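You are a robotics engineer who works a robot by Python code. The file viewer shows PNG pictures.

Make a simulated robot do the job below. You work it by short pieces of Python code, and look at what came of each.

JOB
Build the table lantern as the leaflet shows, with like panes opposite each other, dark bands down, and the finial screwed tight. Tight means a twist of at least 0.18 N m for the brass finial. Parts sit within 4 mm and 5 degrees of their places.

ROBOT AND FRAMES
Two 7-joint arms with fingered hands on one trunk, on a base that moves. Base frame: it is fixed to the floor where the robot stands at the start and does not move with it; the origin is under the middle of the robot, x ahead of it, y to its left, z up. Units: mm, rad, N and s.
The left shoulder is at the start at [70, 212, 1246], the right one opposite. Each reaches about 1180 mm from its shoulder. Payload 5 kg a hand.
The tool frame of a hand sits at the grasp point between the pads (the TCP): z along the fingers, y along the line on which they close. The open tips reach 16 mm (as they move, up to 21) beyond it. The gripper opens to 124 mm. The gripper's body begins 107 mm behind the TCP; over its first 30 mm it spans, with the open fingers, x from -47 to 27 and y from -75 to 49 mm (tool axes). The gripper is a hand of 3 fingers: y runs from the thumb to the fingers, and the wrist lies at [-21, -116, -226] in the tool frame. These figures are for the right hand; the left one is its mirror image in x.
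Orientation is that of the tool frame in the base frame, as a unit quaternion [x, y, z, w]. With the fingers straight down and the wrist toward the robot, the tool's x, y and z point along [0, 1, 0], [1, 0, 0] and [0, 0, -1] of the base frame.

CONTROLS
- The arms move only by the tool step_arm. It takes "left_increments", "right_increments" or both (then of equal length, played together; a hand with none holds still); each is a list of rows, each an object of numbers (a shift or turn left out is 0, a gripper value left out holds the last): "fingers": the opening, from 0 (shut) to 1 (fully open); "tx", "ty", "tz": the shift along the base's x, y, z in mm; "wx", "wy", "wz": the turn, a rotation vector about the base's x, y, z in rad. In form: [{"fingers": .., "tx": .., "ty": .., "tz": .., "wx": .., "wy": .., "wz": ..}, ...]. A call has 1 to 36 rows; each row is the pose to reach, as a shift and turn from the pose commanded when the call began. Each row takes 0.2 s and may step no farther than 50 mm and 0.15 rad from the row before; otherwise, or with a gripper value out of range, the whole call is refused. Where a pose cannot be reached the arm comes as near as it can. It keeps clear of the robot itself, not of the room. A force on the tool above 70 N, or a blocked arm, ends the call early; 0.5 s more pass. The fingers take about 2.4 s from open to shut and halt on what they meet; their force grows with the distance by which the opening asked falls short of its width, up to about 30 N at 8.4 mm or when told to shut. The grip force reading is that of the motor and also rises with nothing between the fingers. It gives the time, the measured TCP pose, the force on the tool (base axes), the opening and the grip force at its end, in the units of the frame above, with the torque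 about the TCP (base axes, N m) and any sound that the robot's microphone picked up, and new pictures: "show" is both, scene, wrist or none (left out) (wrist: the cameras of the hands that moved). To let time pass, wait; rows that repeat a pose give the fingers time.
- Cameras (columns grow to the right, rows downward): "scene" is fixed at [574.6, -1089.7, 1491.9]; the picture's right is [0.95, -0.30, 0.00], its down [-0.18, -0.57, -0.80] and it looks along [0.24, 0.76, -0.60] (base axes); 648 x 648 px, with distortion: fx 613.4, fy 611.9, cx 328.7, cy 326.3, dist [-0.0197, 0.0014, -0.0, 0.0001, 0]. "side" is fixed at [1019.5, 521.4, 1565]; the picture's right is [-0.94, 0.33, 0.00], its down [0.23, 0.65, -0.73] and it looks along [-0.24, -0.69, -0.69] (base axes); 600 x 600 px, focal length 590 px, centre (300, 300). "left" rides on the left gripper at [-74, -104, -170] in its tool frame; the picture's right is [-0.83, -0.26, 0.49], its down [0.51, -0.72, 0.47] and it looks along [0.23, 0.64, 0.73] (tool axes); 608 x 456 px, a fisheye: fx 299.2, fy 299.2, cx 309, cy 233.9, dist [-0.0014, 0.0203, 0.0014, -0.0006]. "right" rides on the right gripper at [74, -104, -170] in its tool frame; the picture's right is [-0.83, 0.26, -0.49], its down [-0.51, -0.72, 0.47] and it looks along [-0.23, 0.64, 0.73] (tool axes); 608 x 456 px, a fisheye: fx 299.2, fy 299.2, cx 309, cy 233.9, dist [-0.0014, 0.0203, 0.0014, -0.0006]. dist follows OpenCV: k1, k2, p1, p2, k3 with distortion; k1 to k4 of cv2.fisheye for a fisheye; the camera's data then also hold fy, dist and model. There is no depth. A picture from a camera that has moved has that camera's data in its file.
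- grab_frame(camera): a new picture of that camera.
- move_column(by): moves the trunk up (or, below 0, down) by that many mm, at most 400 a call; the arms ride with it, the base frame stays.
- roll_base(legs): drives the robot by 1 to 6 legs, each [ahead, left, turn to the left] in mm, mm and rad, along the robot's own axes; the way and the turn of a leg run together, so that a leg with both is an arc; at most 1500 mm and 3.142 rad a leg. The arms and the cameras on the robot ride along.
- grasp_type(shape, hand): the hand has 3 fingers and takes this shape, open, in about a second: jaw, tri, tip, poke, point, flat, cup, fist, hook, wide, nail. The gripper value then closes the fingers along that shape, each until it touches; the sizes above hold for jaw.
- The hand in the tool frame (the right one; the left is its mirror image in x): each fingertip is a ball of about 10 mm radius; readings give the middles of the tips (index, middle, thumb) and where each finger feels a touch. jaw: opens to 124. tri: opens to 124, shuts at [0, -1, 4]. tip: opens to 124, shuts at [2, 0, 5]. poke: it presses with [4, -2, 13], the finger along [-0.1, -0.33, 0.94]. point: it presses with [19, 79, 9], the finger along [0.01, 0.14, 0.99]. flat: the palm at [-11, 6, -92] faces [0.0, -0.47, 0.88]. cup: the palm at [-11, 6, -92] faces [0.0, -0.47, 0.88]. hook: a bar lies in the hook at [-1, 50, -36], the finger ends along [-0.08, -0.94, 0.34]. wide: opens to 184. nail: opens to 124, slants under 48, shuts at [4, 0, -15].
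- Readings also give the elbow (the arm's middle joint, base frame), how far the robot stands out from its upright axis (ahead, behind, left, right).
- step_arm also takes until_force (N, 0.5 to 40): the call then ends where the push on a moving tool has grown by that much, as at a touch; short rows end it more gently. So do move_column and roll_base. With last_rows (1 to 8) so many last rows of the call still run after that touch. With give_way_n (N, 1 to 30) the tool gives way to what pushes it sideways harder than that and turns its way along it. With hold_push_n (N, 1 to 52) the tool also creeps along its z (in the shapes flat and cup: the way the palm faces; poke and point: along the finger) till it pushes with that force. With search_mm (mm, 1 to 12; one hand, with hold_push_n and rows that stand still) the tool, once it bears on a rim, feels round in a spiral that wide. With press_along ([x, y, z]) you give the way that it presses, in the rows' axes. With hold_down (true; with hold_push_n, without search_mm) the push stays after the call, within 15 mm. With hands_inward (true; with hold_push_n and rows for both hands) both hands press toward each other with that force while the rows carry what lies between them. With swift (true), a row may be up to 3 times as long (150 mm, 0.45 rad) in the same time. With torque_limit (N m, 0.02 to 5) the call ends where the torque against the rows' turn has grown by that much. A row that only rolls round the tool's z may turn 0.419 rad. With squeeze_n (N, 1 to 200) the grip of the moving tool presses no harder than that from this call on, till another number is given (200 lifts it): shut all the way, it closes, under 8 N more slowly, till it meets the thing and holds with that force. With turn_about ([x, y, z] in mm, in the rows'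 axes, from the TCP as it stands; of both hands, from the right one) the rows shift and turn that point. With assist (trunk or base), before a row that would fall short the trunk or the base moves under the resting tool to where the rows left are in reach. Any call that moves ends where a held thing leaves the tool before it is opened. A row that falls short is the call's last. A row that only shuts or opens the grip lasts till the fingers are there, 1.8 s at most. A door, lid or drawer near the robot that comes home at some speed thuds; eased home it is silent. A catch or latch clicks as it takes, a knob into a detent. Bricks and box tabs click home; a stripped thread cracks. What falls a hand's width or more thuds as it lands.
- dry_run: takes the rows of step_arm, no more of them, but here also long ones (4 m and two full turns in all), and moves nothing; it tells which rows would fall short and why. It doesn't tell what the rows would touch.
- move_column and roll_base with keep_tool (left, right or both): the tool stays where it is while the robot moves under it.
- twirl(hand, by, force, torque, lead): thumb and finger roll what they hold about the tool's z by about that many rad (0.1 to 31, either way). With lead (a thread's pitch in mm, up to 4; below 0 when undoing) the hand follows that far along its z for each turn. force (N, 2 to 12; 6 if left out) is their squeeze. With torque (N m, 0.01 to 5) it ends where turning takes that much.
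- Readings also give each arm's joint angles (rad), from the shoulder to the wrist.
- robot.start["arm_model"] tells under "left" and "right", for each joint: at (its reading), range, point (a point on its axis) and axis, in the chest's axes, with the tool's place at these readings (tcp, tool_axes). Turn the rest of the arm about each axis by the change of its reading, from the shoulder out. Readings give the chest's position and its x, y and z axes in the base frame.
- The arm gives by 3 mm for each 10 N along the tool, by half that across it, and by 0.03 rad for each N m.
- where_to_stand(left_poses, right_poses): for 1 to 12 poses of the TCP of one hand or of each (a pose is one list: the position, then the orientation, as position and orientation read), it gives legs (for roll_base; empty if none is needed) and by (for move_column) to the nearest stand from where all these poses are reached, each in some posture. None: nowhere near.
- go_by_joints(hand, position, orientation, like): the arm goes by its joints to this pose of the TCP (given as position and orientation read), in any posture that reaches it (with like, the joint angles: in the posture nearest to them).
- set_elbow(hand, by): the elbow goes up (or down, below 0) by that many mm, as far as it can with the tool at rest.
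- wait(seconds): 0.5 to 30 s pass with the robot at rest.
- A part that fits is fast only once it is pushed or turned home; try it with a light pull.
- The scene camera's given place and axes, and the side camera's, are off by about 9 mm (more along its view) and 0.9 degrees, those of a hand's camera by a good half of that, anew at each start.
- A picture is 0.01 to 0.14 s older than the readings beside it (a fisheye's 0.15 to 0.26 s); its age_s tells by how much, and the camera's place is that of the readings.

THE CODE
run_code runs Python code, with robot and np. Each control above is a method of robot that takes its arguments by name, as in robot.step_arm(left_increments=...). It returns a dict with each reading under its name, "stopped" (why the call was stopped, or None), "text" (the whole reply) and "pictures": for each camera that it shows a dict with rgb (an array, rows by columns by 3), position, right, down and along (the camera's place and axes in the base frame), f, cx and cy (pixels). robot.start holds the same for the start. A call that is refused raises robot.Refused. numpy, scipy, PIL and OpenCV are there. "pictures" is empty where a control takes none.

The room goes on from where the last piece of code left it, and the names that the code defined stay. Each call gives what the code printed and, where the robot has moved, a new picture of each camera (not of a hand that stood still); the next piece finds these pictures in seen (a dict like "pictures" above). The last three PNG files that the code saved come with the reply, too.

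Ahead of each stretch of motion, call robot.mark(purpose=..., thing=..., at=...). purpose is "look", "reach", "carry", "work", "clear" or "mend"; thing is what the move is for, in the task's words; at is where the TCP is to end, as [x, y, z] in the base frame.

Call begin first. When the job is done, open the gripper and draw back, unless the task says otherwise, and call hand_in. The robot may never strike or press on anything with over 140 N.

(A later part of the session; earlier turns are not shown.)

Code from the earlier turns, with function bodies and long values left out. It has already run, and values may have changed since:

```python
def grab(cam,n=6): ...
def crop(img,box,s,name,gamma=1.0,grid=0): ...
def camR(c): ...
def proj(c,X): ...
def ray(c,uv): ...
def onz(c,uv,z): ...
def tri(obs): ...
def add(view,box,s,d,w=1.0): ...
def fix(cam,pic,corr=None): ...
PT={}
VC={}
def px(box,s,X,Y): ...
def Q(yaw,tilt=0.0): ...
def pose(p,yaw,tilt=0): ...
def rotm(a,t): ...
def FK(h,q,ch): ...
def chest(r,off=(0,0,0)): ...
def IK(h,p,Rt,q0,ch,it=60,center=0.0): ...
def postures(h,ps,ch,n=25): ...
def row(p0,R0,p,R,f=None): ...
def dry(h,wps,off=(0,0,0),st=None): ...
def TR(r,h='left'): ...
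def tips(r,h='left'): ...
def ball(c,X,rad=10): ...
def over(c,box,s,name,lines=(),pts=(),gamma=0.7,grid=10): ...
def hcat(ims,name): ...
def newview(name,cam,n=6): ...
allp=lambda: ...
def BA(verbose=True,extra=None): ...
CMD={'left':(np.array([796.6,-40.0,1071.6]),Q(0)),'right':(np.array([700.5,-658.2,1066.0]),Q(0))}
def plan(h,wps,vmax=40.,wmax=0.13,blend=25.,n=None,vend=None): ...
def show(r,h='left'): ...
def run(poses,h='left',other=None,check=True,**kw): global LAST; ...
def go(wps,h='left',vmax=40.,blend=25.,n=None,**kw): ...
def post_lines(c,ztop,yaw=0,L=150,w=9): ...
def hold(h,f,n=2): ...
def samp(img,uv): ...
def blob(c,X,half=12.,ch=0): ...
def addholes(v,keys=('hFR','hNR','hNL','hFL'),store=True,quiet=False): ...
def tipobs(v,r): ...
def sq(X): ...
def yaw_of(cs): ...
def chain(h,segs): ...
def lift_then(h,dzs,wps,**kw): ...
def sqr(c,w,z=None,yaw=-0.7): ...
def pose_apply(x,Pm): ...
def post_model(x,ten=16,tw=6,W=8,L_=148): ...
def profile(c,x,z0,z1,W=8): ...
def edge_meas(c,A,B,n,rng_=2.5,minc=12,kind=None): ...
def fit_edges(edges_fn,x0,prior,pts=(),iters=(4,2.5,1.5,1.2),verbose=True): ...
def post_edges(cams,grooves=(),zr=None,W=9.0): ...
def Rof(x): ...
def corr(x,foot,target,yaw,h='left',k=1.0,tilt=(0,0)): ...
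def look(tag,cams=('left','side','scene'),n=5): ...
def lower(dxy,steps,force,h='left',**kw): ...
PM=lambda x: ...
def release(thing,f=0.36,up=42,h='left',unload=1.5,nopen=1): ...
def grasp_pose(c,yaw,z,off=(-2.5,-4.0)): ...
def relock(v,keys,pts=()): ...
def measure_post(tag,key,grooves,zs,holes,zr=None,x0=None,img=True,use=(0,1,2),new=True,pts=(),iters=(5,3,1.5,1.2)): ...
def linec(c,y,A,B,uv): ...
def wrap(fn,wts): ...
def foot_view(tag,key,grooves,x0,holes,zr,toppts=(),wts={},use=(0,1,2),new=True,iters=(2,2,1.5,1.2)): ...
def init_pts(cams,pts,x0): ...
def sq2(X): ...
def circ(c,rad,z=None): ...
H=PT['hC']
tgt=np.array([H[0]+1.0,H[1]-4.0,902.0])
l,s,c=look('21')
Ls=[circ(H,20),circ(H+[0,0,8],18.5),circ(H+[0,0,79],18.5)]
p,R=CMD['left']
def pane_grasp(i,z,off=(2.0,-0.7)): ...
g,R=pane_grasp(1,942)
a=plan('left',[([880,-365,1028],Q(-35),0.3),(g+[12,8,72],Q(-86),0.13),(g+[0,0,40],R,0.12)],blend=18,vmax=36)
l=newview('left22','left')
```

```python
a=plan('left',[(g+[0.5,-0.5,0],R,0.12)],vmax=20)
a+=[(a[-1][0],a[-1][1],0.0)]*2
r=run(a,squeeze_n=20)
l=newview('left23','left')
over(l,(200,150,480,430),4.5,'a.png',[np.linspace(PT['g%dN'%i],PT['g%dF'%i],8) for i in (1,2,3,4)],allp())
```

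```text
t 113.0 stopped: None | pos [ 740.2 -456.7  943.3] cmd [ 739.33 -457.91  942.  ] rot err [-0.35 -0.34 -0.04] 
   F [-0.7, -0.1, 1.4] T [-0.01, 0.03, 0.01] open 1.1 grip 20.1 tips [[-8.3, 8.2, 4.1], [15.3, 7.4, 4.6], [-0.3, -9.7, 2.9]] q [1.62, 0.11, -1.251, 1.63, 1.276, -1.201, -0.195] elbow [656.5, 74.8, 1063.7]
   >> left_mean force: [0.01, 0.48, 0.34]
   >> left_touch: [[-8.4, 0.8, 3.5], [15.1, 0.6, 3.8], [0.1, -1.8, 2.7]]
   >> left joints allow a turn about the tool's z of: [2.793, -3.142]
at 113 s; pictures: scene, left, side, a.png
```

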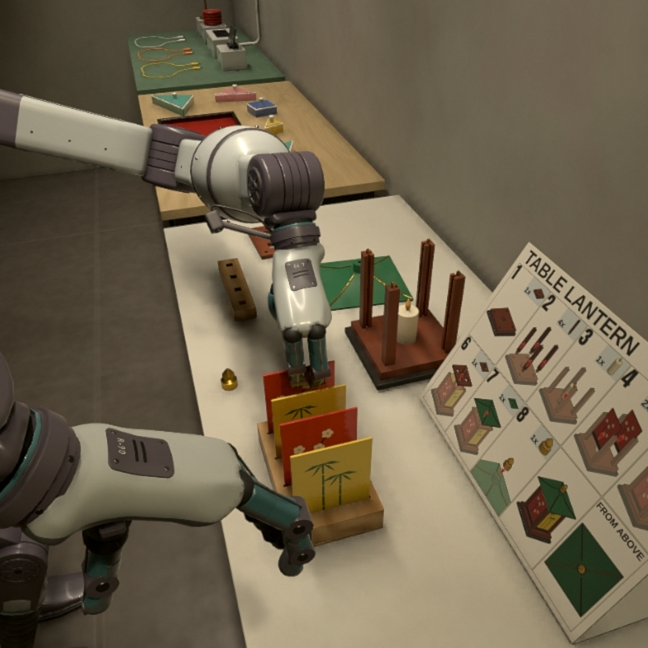

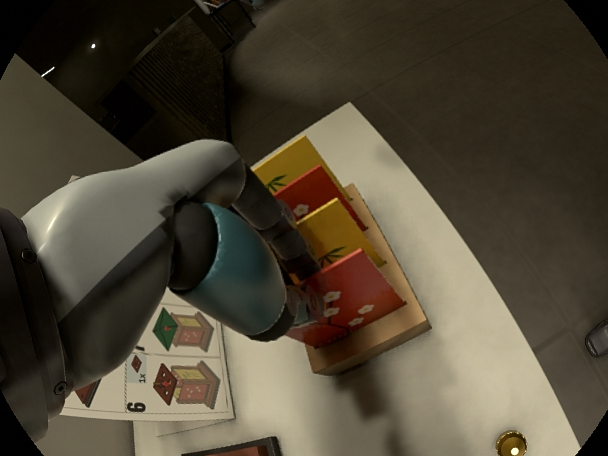

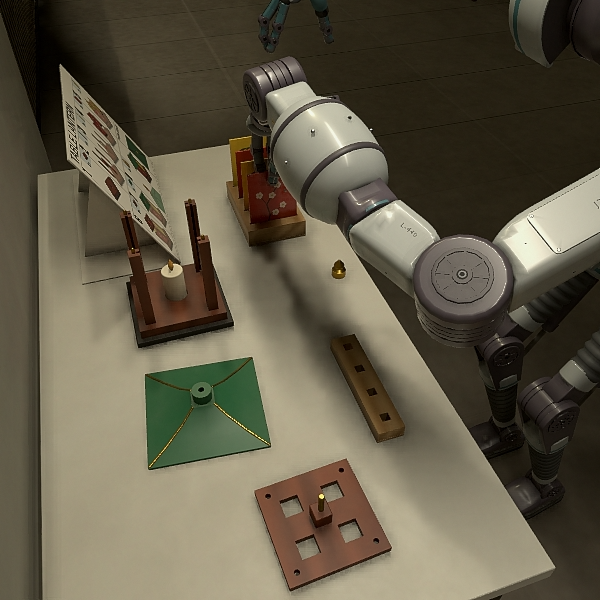

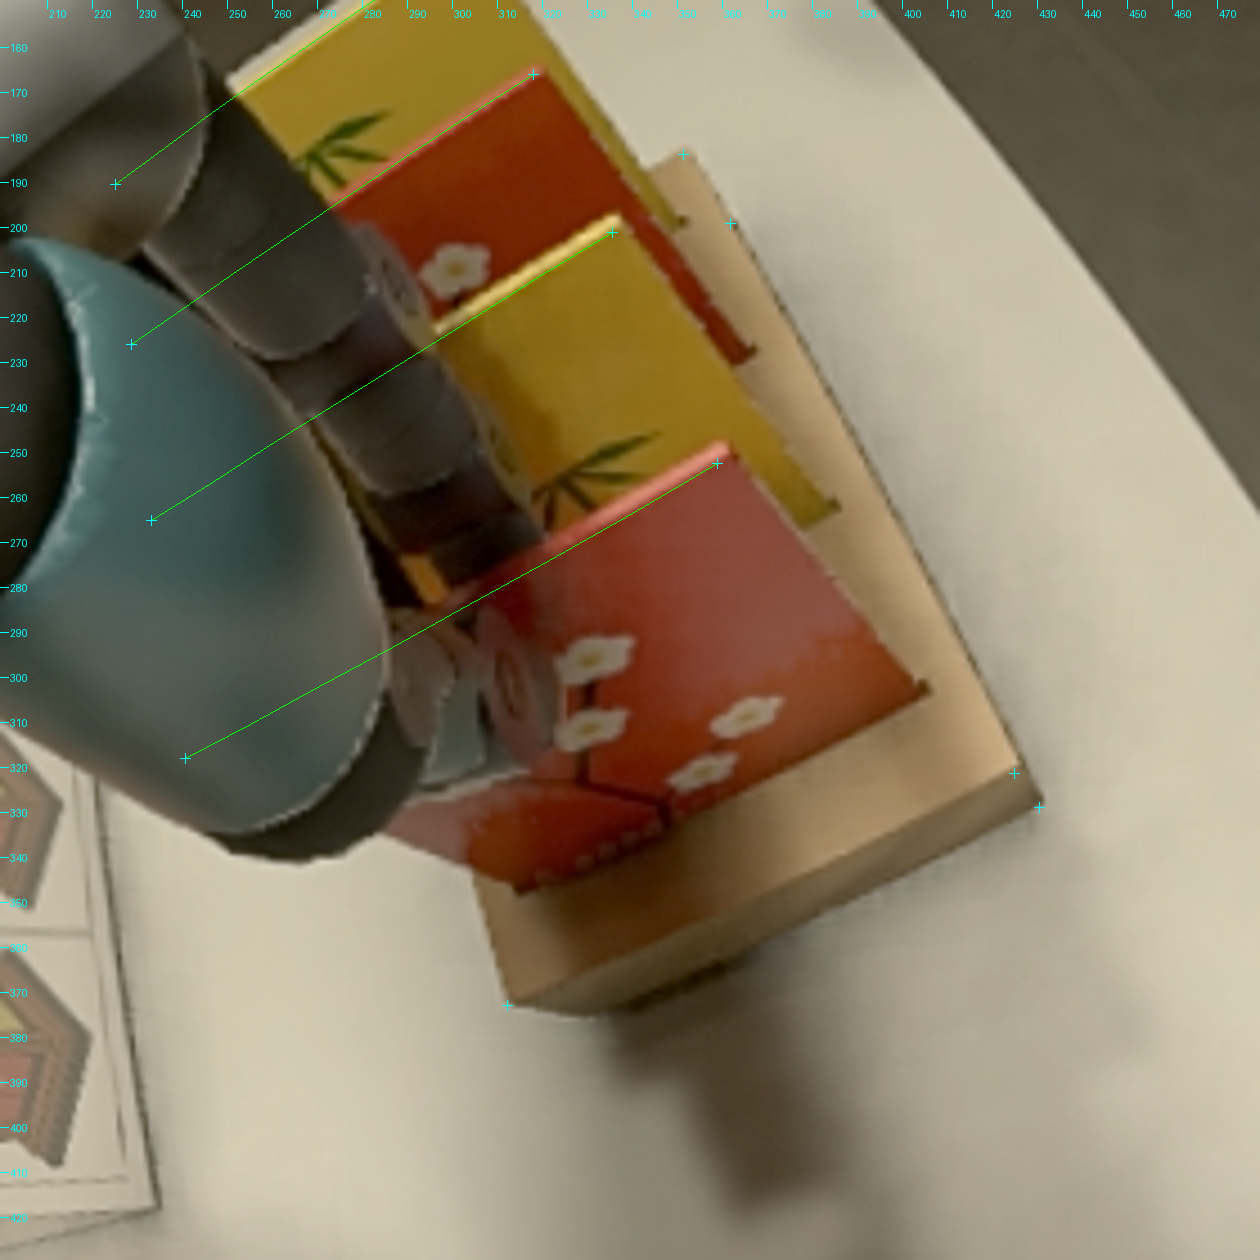

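```python
sL=newview('sideL','side',8); cL=newview('sceneL','scene',8)
M=(PT['hFL']+PT['hFR'])/2; R=Q(-0.7); R0=CMD['left'][1]
tgt=np.array([M[0]+1.2,M[1]-1.0,1136.0])
robot.mark(purpose='carry',thing='first red pane',at=[tgt[0],tgt[1],972])
a=lift_then('left',[2,7,14,23,34,48],[([745,-450,1050],R0),([775,-425,1125],Q(-82)),([930,-335,1152],Q(-22)),(tgt+[-8,0,12],R),(tgt,R)],blend=18,vmax=36)
r=run(a)
l,s,c=look('24')
crop(l,(200,200,480,420),4.5,'a.png',0.6,10)
hcat([crop(s,(85,110,175,280),6,None,0.6,10),crop(c,(405,140,505,310),6,None,0.6,10)],'b.png')
hcat([crop(sL,(110,190,230,340),6,None,0.6,10),crop(cL,(350,230,470,380),6,None,0.6,10)],'c.png')
```

```text
t 118.2 stopped: None | pos [1029.9 -300.7 1136.4] cmd [1031.19 -301.82 1136.  ] rot err [ 0.08 -0.08 -0.43] 
   F [-0.9, -0.4, -0.7] T [0.02, 0.01, -0.02] open 0.7 grip 20.1 tips [[-8.3, 8.2, 4.1], [15.3, 7.4, 4.6], [-0.3, -9.7, 2.9]] q [1.955, 0.112, -1.183, 1.253, 0.812, -1.56, 0.979] elbow [688.1, 79.8, 1225.2]
   >> left_touch: [[-8.0, 0.3, 3.9], [15.2, 1.2, 4.0], [0.1, -2.2, 3.0]]
   >> left joints allow a turn about the tool's z of: [1.745, -1.396]
at 118 s; pictures: scene, left, side, a.png, b.png, c.png
```

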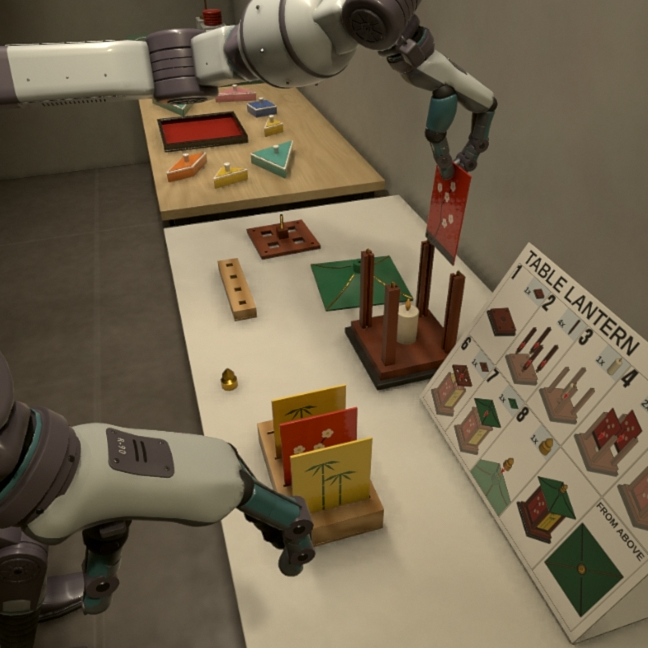

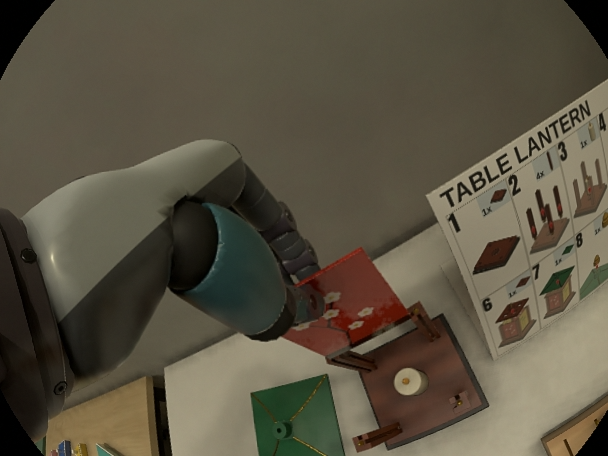

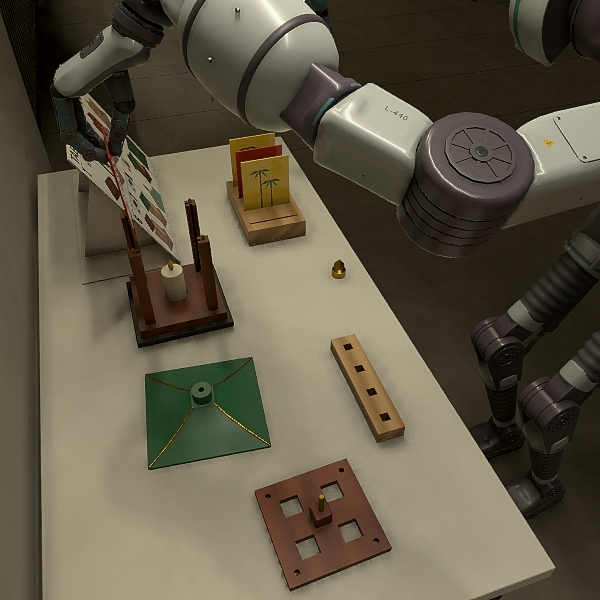

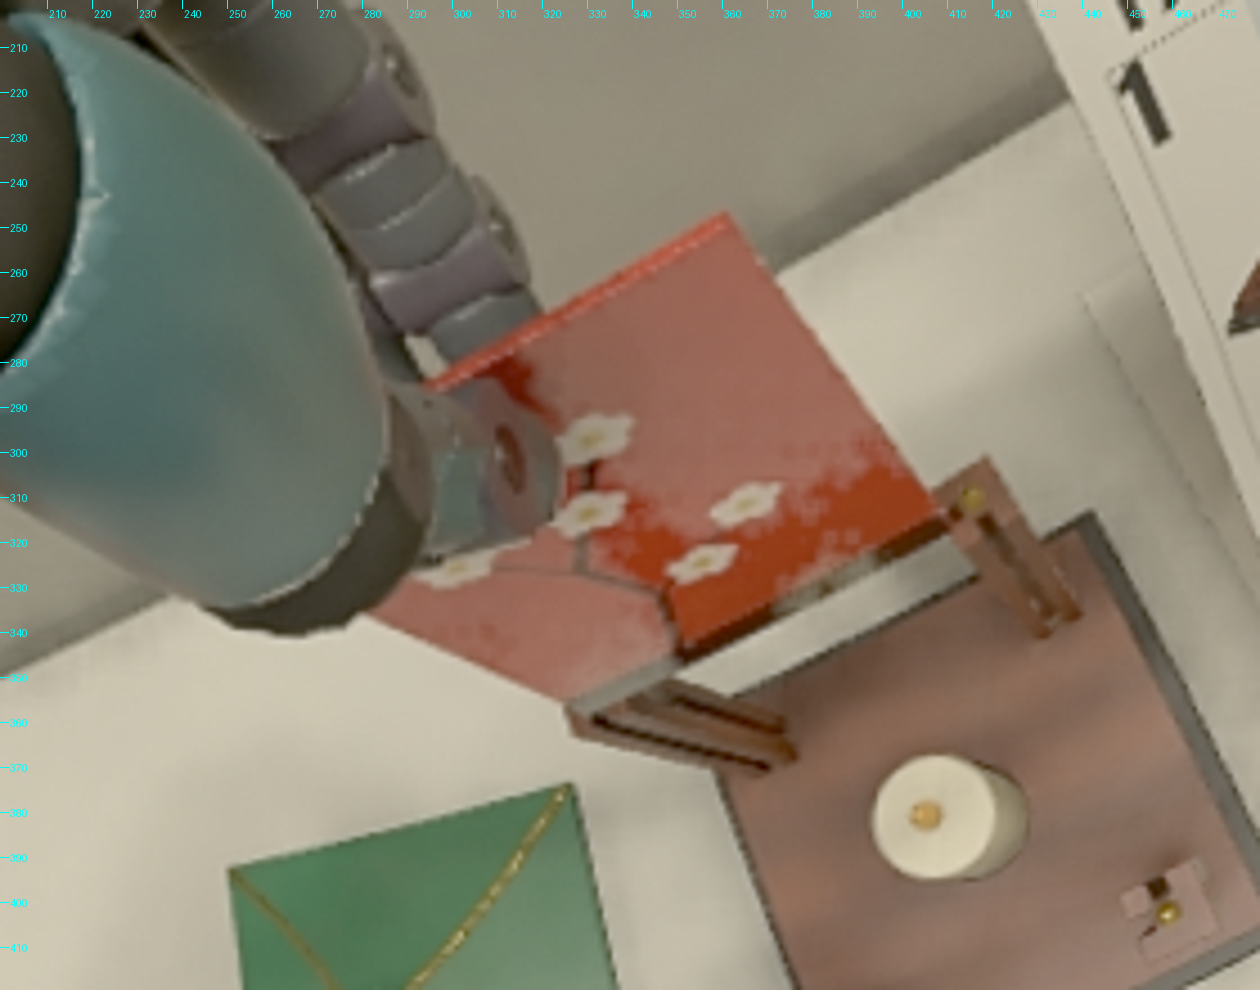

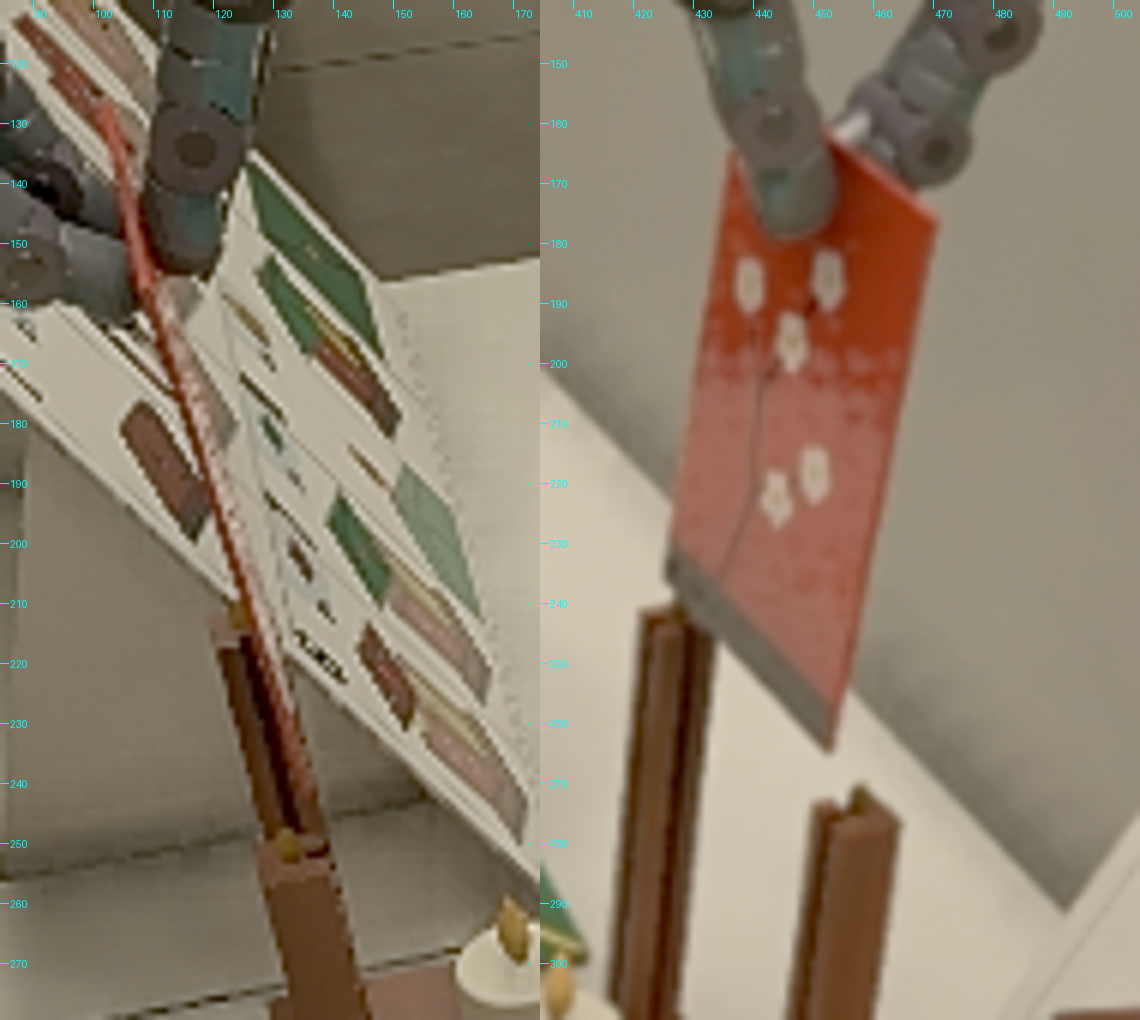

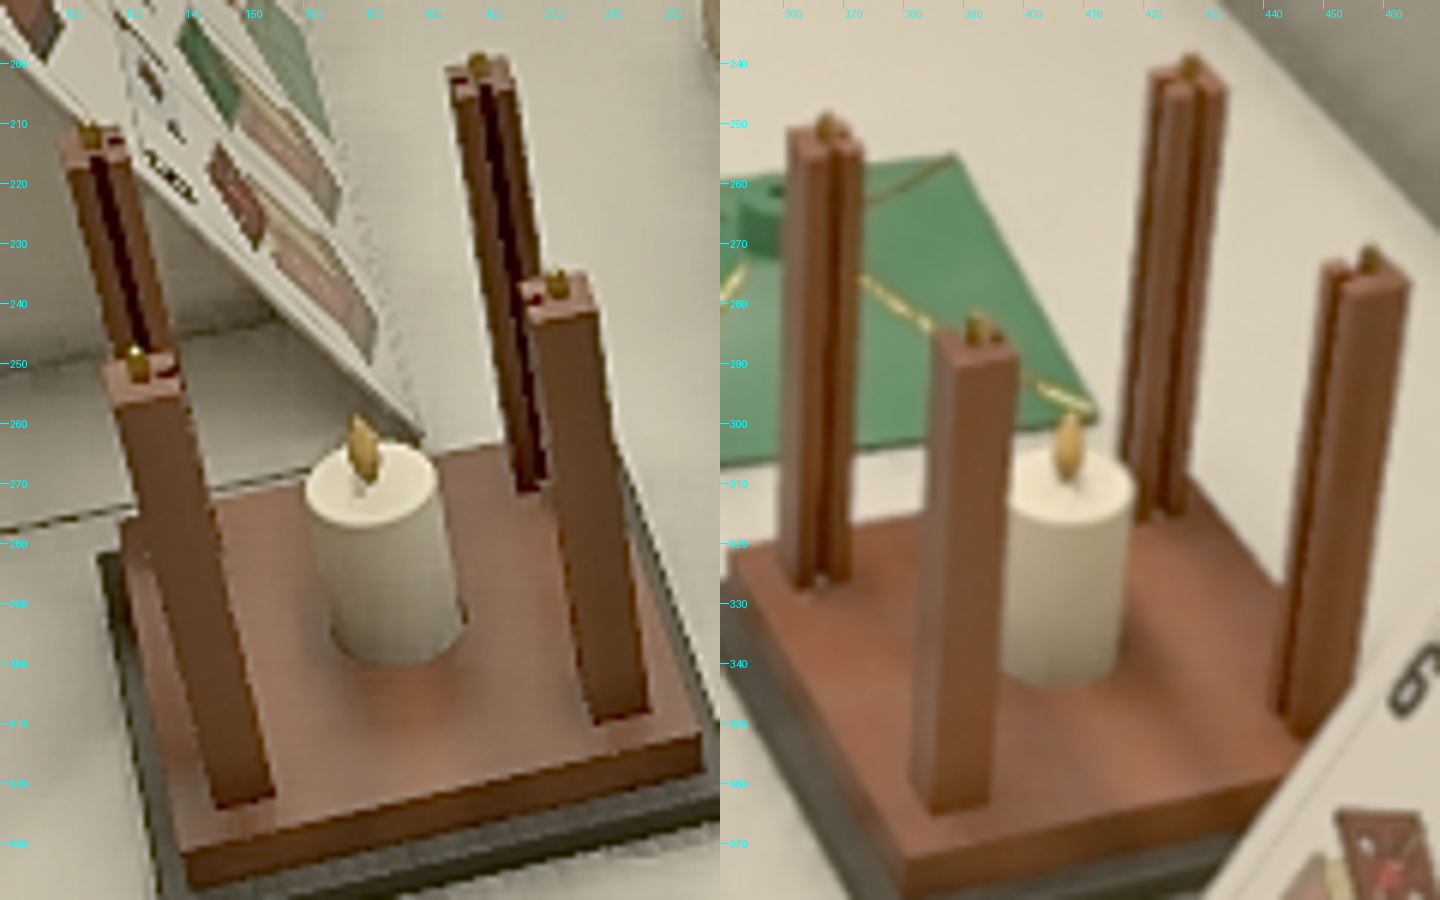

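```python
GR={'FL':[(-1,0),(0,-1)],'FR':[(-1,0),(0,1)],'NR':[(1,0),(0,1)],'NL':[(1,0),(0,-1)]}
ZR={'FL':[(10,130),(20,140)],'FR':[(75,140),(45,140)],'NR':[(85,140),(10,140)],'NL':[(10,130),(20,140)]}
pin_s={'FR':(92,135),'NR':(478,63),'NL':(557,280),'FL':(137,360)}; pin_c={'NL':(107,123),'FL':(470,65),'FR':(649,257),'NR':(257,323)}
POST={}
for k in GR:
    H=PT['h'+k]
    pts=[(sL,[0,0,154],px((110,190),6,*pin_s[k]),0.7),(cL,[0,0,154],px((350,230),6,*pin_c[k]),0.7)]
    POST[k]=fit_edges(post_edges([sL,cL],GR[k],ZR[k],8.7),[H[0],H[1],H[2],0,0,-0.013,0,0],[1,1,.1,.0005,.0005,.05,.1,.1],pts,iters=(1.5,1.2))
    print('   ',k,POST[k][:3]-H)
def post_top(x,W=8.7,L=149.5,gw=2.2,gd=4.4,gr=()):
    out=[np.array([[W,W,L],[W,-W,L],[-W,-W,L],[-W,W,L],[W,W,L]]),np.array([[0,0,L],[0,0,L+8]])]
    for g in gr:
        g=np.array(g,float); t=np.array([-g[1],g[0]])
        out.append(np.array([[*(g*W+t*gw),L],[*(g*(W-gd)+t*gw),L],[*(g*(W-gd)-t*gw),L],[*(g*W-t*gw),L]]))
    return [pose_apply(x,o) for o in out]
TOPS=lambda:sum([post_top(POST[k],gr=GR[k]) for k in GR],[])
l=VC['left24']; l21=VC['left21']
over(l,(315,290,485,450),7,'a.png',TOPS(),[],0.6)
over(l21,(120,105,400,410),4,'b.png',TOPS(),[],0.6)
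hcat([over(sL,(110,190,220,265),6,None,TOPS()),over(cL,(350,230,470,300),6,None,TOPS())],'c.png')
```

```text
fit [1030.32 -246.14  833.42] tilt/yaw deg [ 0.   -0.01 -2.75] shape [ 0.   -0.08] | sd [0.13 0.31 0.1 ] [0.03 0.03 0.99]
  edge res [(0, 23, 0.02, 0.13), (1, 25, 0.12, 0.41), (2, 25, -0.07, 0.13), (3, 25, 0.01, 0.09), (4, 15, 0.56, 0.1), (5, 15, -0.25, 0.1)]
  pt res [[0.5, 0.7], [0.1, 0.0]]
    FL [-0.31 -0.33  0.01]
fit [1028.93 -355.94  833.45] tilt/yaw deg [-0.  -0.  -1.4] shape [-0.02 -0.01] | sd [0.11 0.24 0.1 ] [0.03 0.03 0.85]
  edge res [(0, 23, -0.0, 0.18), (1, 24, 0.0, 0.13), (2, 15, -0.16, 0.45), (3, 25, -0.07, 0.12), (4, 25, -0.07, 0.07), (5, 15, 0.83, 0.26)]
  pt res [[-0.1, -0.4], [-0.0, 0.1]]
    FR [-0.42 -0.12 -0.  ]
fit [ 919.46 -353.61  833.28] tilt/yaw deg [-0.  -0.  -1.1] shape [-0.02  0.03] | sd [0.15 0.45 0.1 ] [0.03 0.03 0.87]
  edge res [(0, 25, 0.01, 0.13), (1, 25, 0.01, 0.14), (2, 15, -0.02, 0.05), (3, 16, -0.01, 0.16), (4, 24, 0.02, 0.14)]
  pt res [[0.3, 0.5], [-0.0, 0.7]]
    NR [0.45 0.96 0.01]
fit [ 920.59 -244.34  833.4 ] tilt/yaw deg [-0.  -0.  -0.7] shape [-0.03 -0.  ] | sd [0.18 0.54 0.1 ] [0.03 0.03 0.94]
  edge res [(0, 20, 0.05, 0.54), (1, 24, 0.04, 0.27), (2, 20, 0.03, 0.13), (3, 25, 0.02, 0.09), (4, 15, -0.11, 0.11)]
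  pt res [[0.2, 0.6], [-0.1, 0.3]]
    NL [0.26 0.14 0.01]
at 118 s; pictures: a.png, b.png, c.png
```

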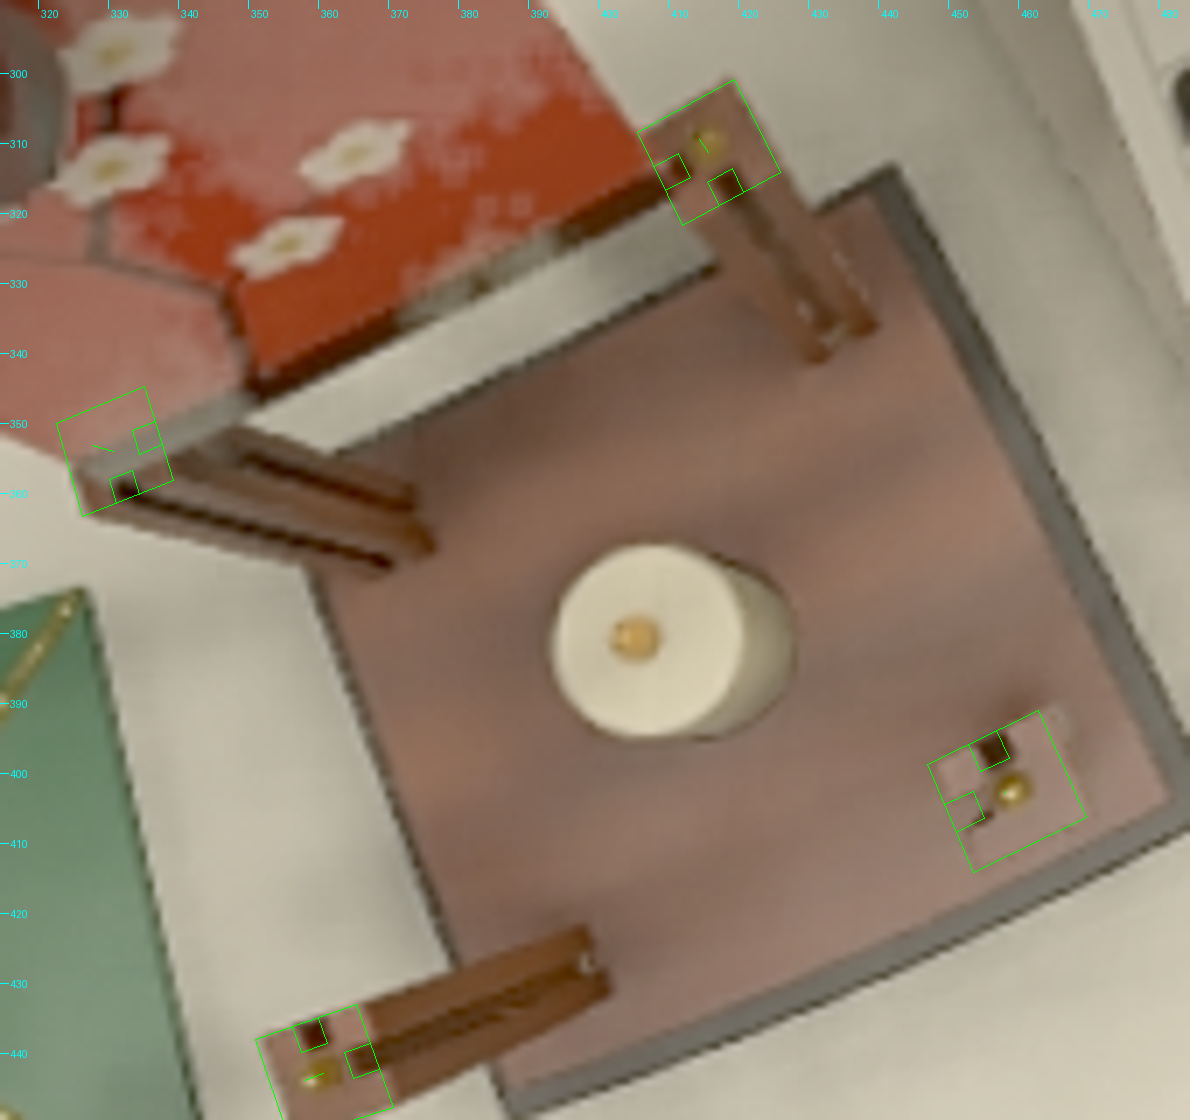

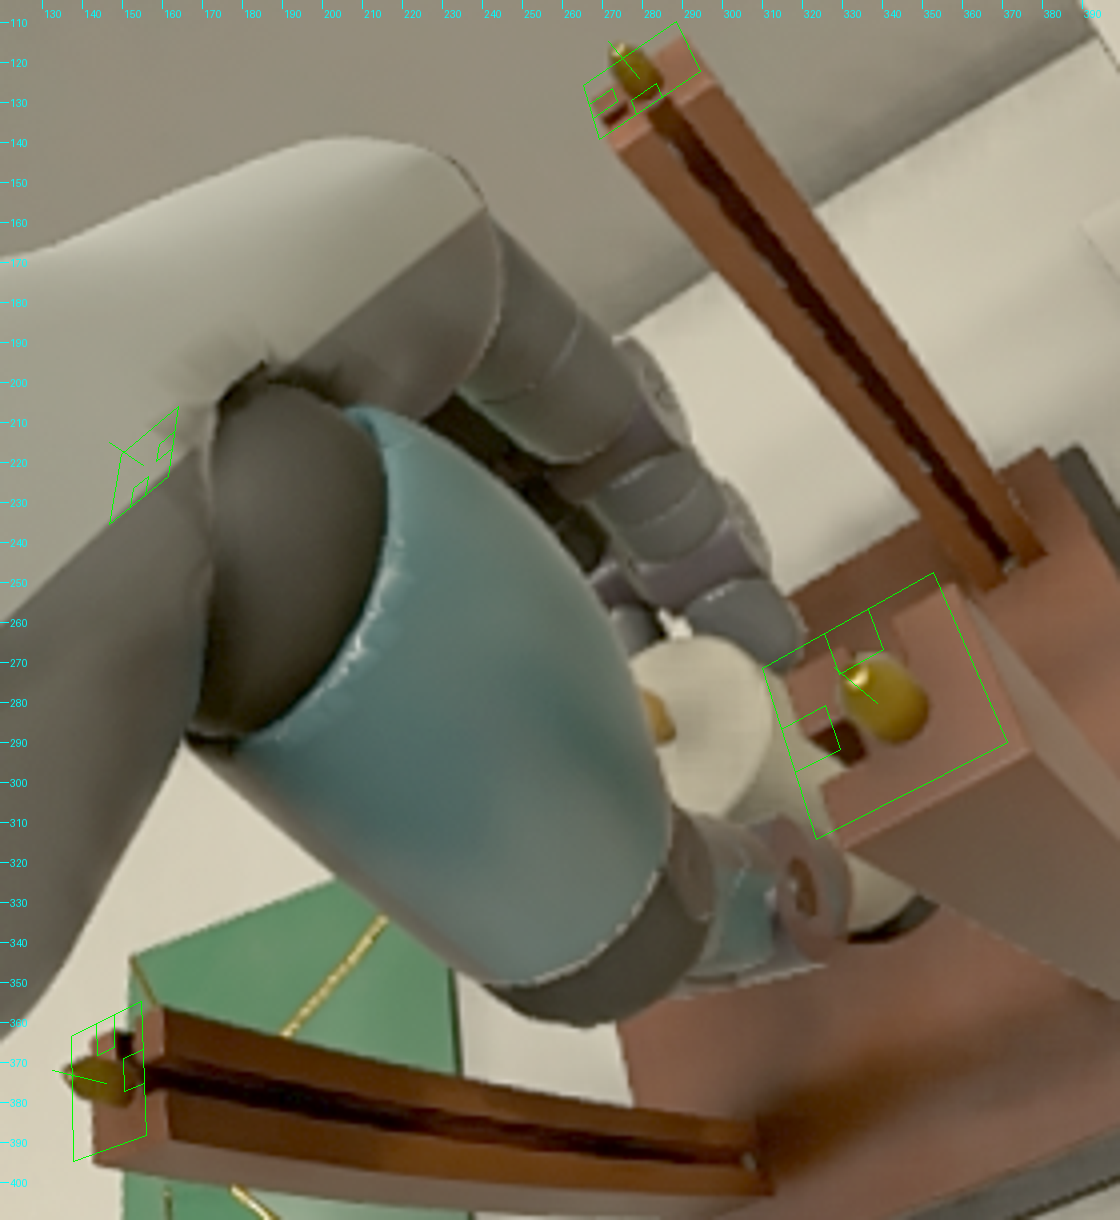

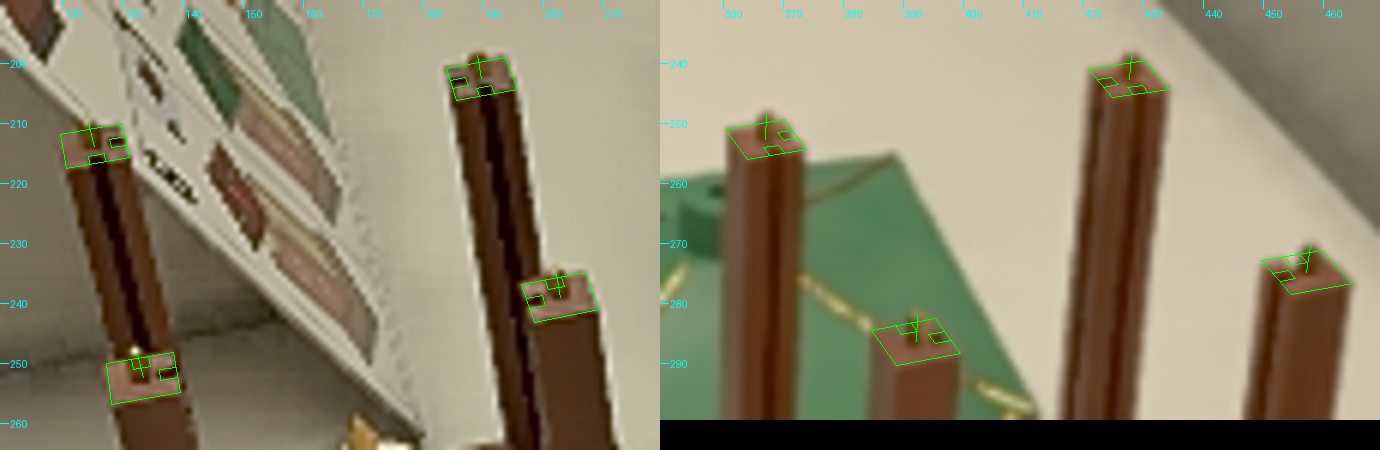

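```python
TH=1.5
def pane_edges(specs,WH=None):
    """specs: list of (cam, dict(edge->(t0,t1)), weight); edges: 'l' (+y), 'r' (-y), 't', 'b', 'el','er' (end faces as dark lines)"""
    def fn(y,xs):
        W,Hh=(y[6],y[7]) if WH is None else WH; w=W/2; E=[]
        for c,ed,wt in specs:
            cp=Rof(xs).inv().apply(c['position']-xs[:3]); sx=np.sign(cp[0])
            for k,(t0,t1) in ed.items():
                if k in('l','r'):
                    s=1 if k=='l' else -1; xo=-sx*TH if s*cp[1]>w else sx*TH
                    A,B=np.array([xo,s*w,0]),np.array([xo,s*w,Hh]); kind=None
                elif k=='t': A,B=np.array([-sx*TH,-w,Hh]),np.array([-sx*TH,w,Hh]); kind=None
                elif k=='b': A,B=np.array([sx*TH,-w,0]),np.array([sx*TH,w,0]); kind=('out',[0,0,30])
                elif k in('el','er'):
                    s=1 if k=='el' else -1; A,B=np.array([0,s*w,0]),np.array([0,s*w,Hh]); kind='valley'
                E.append((c,A+(B-A)*t0,A+(B-A)*t1,20,wt,kind))
        return E
    return fn
def pane_model(x,WH=None):
    W,Hh=WH or x[6:8]; w=W/2; out=[]
    for xo in(-TH,TH):
        cs=np.array([[xo,-w,0],[xo,w,0],[xo,w,Hh],[xo,-w,Hh],[xo,-w,0]])
        out.append(np.vstack([np.linspace(a,b,8) for a,b in zip(cs[:-1],cs[1:])]))
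    return [pose_apply(x,o) for o in out]
l,s,c=VC['left24'],VC['side24'],VC['scene24']
cams=[l,s,c]
tp=[(0,[TH,-50,147],px((200,200),4.5,726,212),1),(0,[-TH,50,0],px((200,200),4.5,572,714),0.6),(0,[-TH,-50,0],px((200,200),4.5,946,522),0.6),(2,[TH,-50,147],px((405,140),6,400,220),1),(2,[0,-50,0],px((405,140),6,290,754),1),(2,[-TH,50,0],px((405,140),6,125,578),1),(1,[0,-50,147],px((85,110),6,102,100),0.7),(1,[0,50,147],px((85,110),6,150,300),0.3)]
x=init_pts(cams,tp,[1030,-301,998,0,0,0])
specs=[(l,dict(l=(0.05,0.5),r=(0.1,0.95),t=(0.03,0.3),b=(0.05,0.65)),1),(c,dict(l=(0.03,0.85),r=(0.03,0.95),t=(0.02,0.15),b=(0.03,0.55)),1),(s,dict(el=(0.35,0.85)),1)]
x=fit_edges(pane_edges(specs),list(x)+[100,147],[5,5,5,.1,.1,.1,3,5],iters=(2,1.5,1.2))
def pane_show(x,cams,WH=None,sc=(5,6,6)):
    Ls=pane_model(x,WH)+TOPS()
    def bb(c,mx,my):
        u=proj(c,np.vstack(Ls[:2])); return (int(u[:,0].min()-mx),int(u[:,1].min()-my),int(u[:,0].max()+mx),int(u[:,1].max()+my+12))
    over(cams[0],bb(cams[0],16,8),6,'a.png',Ls,[],0.6)
    hcat([over(cams[1],bb(cams[1],14,5),7,None,Ls,[],0.6),over(cams[2],bb(cams[2],14,5),7,None,Ls,[],0.6)],'b.png')
pane_show(x,cams)
def pane_report(x,ka,kb,WH=None):
    W=(WH or x[6:8])[0]
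    for s,k in((1,ka),(-1,kb)):
        f=pose_apply(x,np.array([[0,s*W/2,0]]))[0]; print(k,'corner - post top',f-POST[k][:3]-[0,0,149.5])
pane_report(x,'FL','FR')
```

```text
init [1024.25 -298.23  998.2 ] [ 1.44  2.71 -0.06] [-0.34 -0.18  0.83 -0.59 -0.15  0.61 -0.07  0.49  0.43  0.11 -0.32 -0.56  0.7   0.2  -0.07 -0.74  0.13  0.24 -0.01]
fit [1021.93 -299.86  999.91] tilt/yaw deg [ 0.72  4.04 -0.47] shape [100.09 144.08] | sd [0.17 0.2  0.34] [0.14 0.13 0.13]
  edge res [(0, 20, 0.03, 0.42), (1, 20, 0.04, 0.22), (2, 20, -0.08, 0.1), (3, 20, 0.1, 0.08), (4, 20, -0.11, 0.23), (5, 20, -0.03, 0.27), (6, 20, 0.08, 0.14), (7, 20, -0.09, 0.06), (8, 20, 0.02, 0.25)]
FL corner - post top [-7.96 -3.68 17.59]
FR corner - post top [-7.43  6.04 16.37]
at 118 s; pictures: a.png, b.png
```

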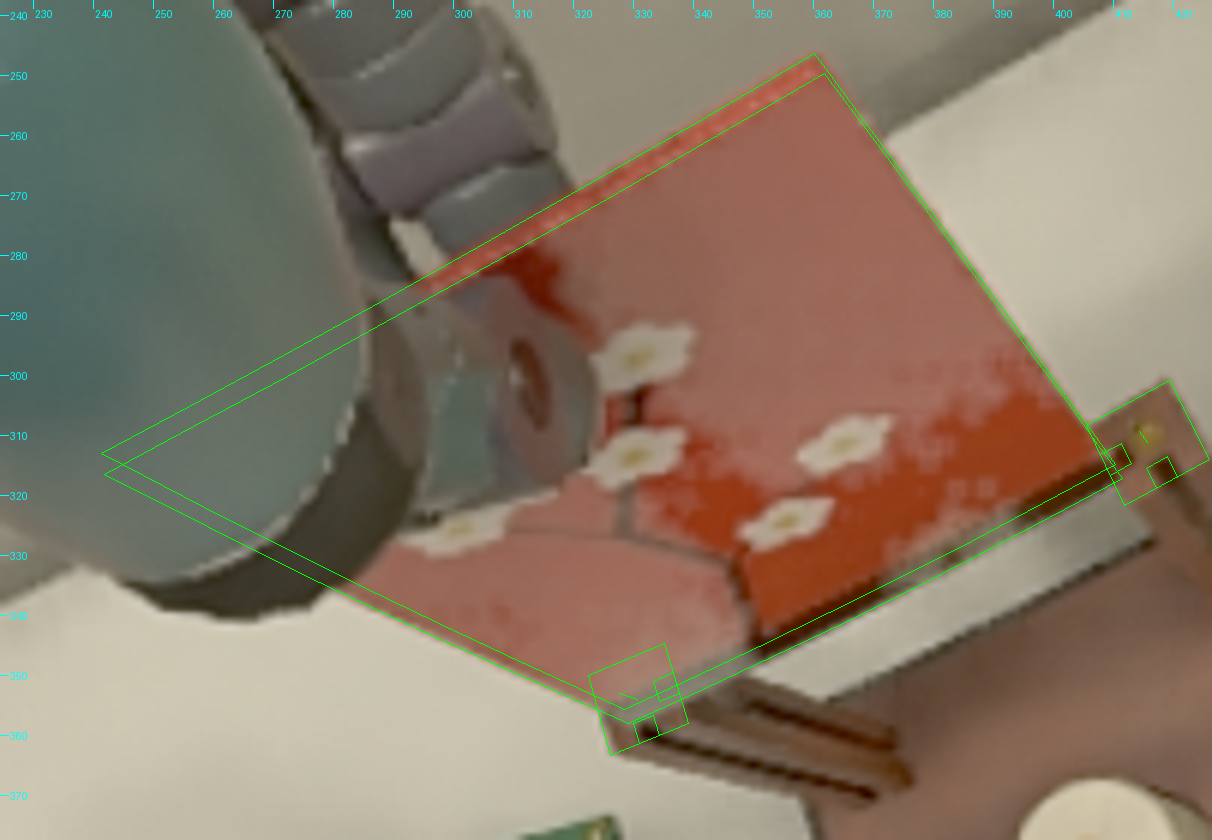

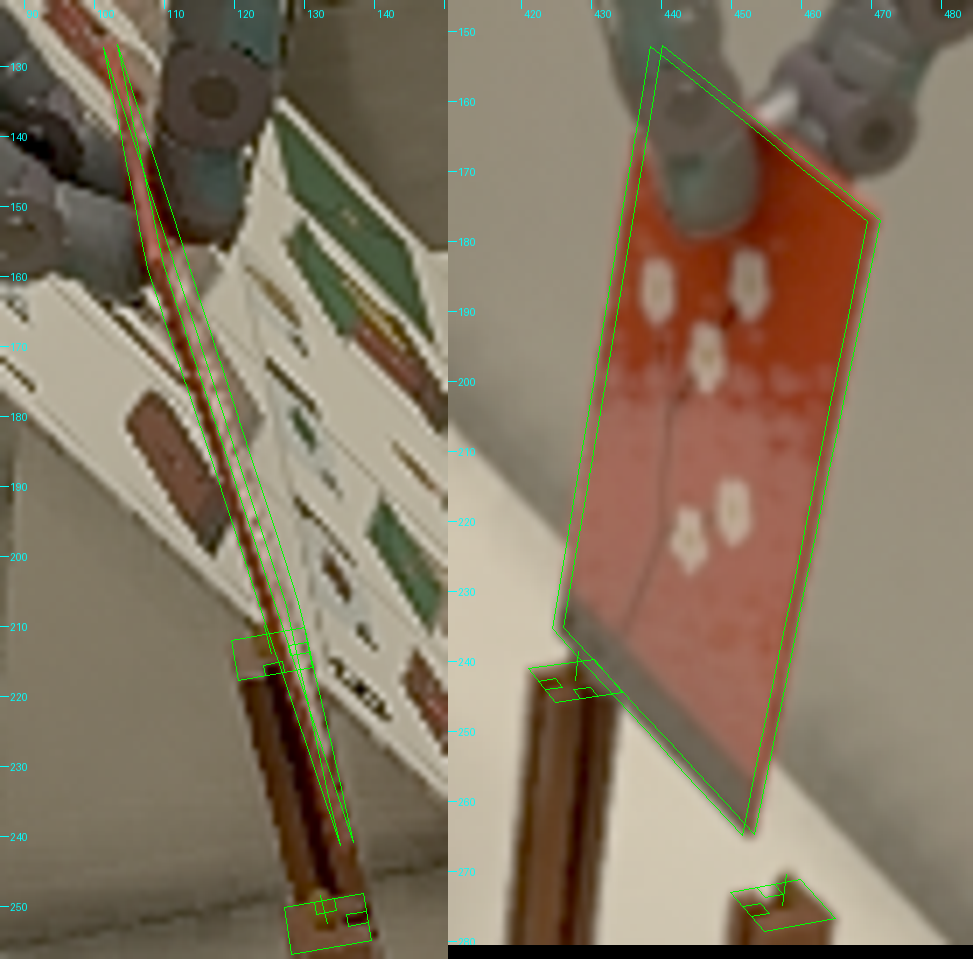

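```python
def slot(ka,kb):
    A,B=POST[ka][:3],POST[kb][:3]; d=A-B
    return (A+B)/2+[0,0,149.5],np.degrees(np.arctan2(-d[0],d[1]))
M,yw=slot('FL','FR'); print(M,yw)
p,R=corr(x,[0,0,0],M+[0,0,4],yw)
p0,R0=CMD['left']
r=run([(p+[0,0,9],R,0.0),(p+[0,0,3],R,0.0),(p,R,0.0)])
l,s,c=look('25',n=8); cams=[l,s,c]
WH=(100.0,144.5)
specs=[(l,dict(l=(0.1,0.5),r=(0.15,0.95),t=(0.03,0.3),b=(0.1,0.65)),1),(c,dict(l=(0.1,0.85),r=(0.1,0.95),t=(0.02,0.15),b=(0.15,0.55)),1),(s,dict(el=(0.45,0.85)),1)]
x=fit_edges(pane_edges(specs,WH),list(M+[0,0,4])+[0,0,np.radians(yw)],[5,5,5,.1,.1,.1],iters=(2,1.5,1.2))
pane_show(x,cams,WH); pane_report(x,'FL','FR',WH)
over(l,(315,290,485,450),7,'c.png',TOPS(),[],0.6)
```

```text
[1029.63 -301.04  982.93] -0.7237518405492384
foot now [1021.93 -299.86  999.91] -> shift [  7.7   -1.18 -12.98] turn [-0.73 -4.04 -0.26]
t 119.3 stopped: None | pos [1027.8 -298.9 1123.2] cmd [1029.27 -301.29 1123.35] rot err [ 0.47  0.07 -0.24] 
   F [0.1, 0.0, -0.5] T [0.02, -0.03, 0.0] open 0.7 grip 20.4 tips [[-8.3, 8.2, 4.1], [15.3, 7.4, 4.6], [-0.3, -9.7, 2.9]] q [1.937, 0.147, -1.213, 1.332, 0.757, -1.524, 1.037] elbow [689.1, 91.7, 1210.3]
   >> left_touch: [[-8.2, 1.2, 4.0], [15.3, 1.1, 4.3], [-0.2, -2.4, 3.7]]
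   >> left joints allow a turn about the tool's z of: [1.92, -1.571]
fit [1029.36 -300.51  986.69] tilt/yaw deg [ 0.26  0.03 -0.56] shape [] | sd [0.15 0.18 0.27] [0.13 0.07 0.13]
  edge res [(0, 20, 0.23, 0.28), (1, 20, -0.03, 0.29), (2, 20, 0.17, 0.1), (3, 20, 0.33, 0.09), (4, 20, -0.25, 0.38), (5, 20, -0.28, 0.2), (6, 18, -0.56, 0.28), (7, 20, -0.4, 0.04), (8, 20, 0.16, 0.23)]
FL corner - post top [-0.47 -4.37  4.  ]
FR corner - post top [-0.06  5.44  3.52]
at 119 s; pictures: scene, left, side, a.png, b.png, c.png
```

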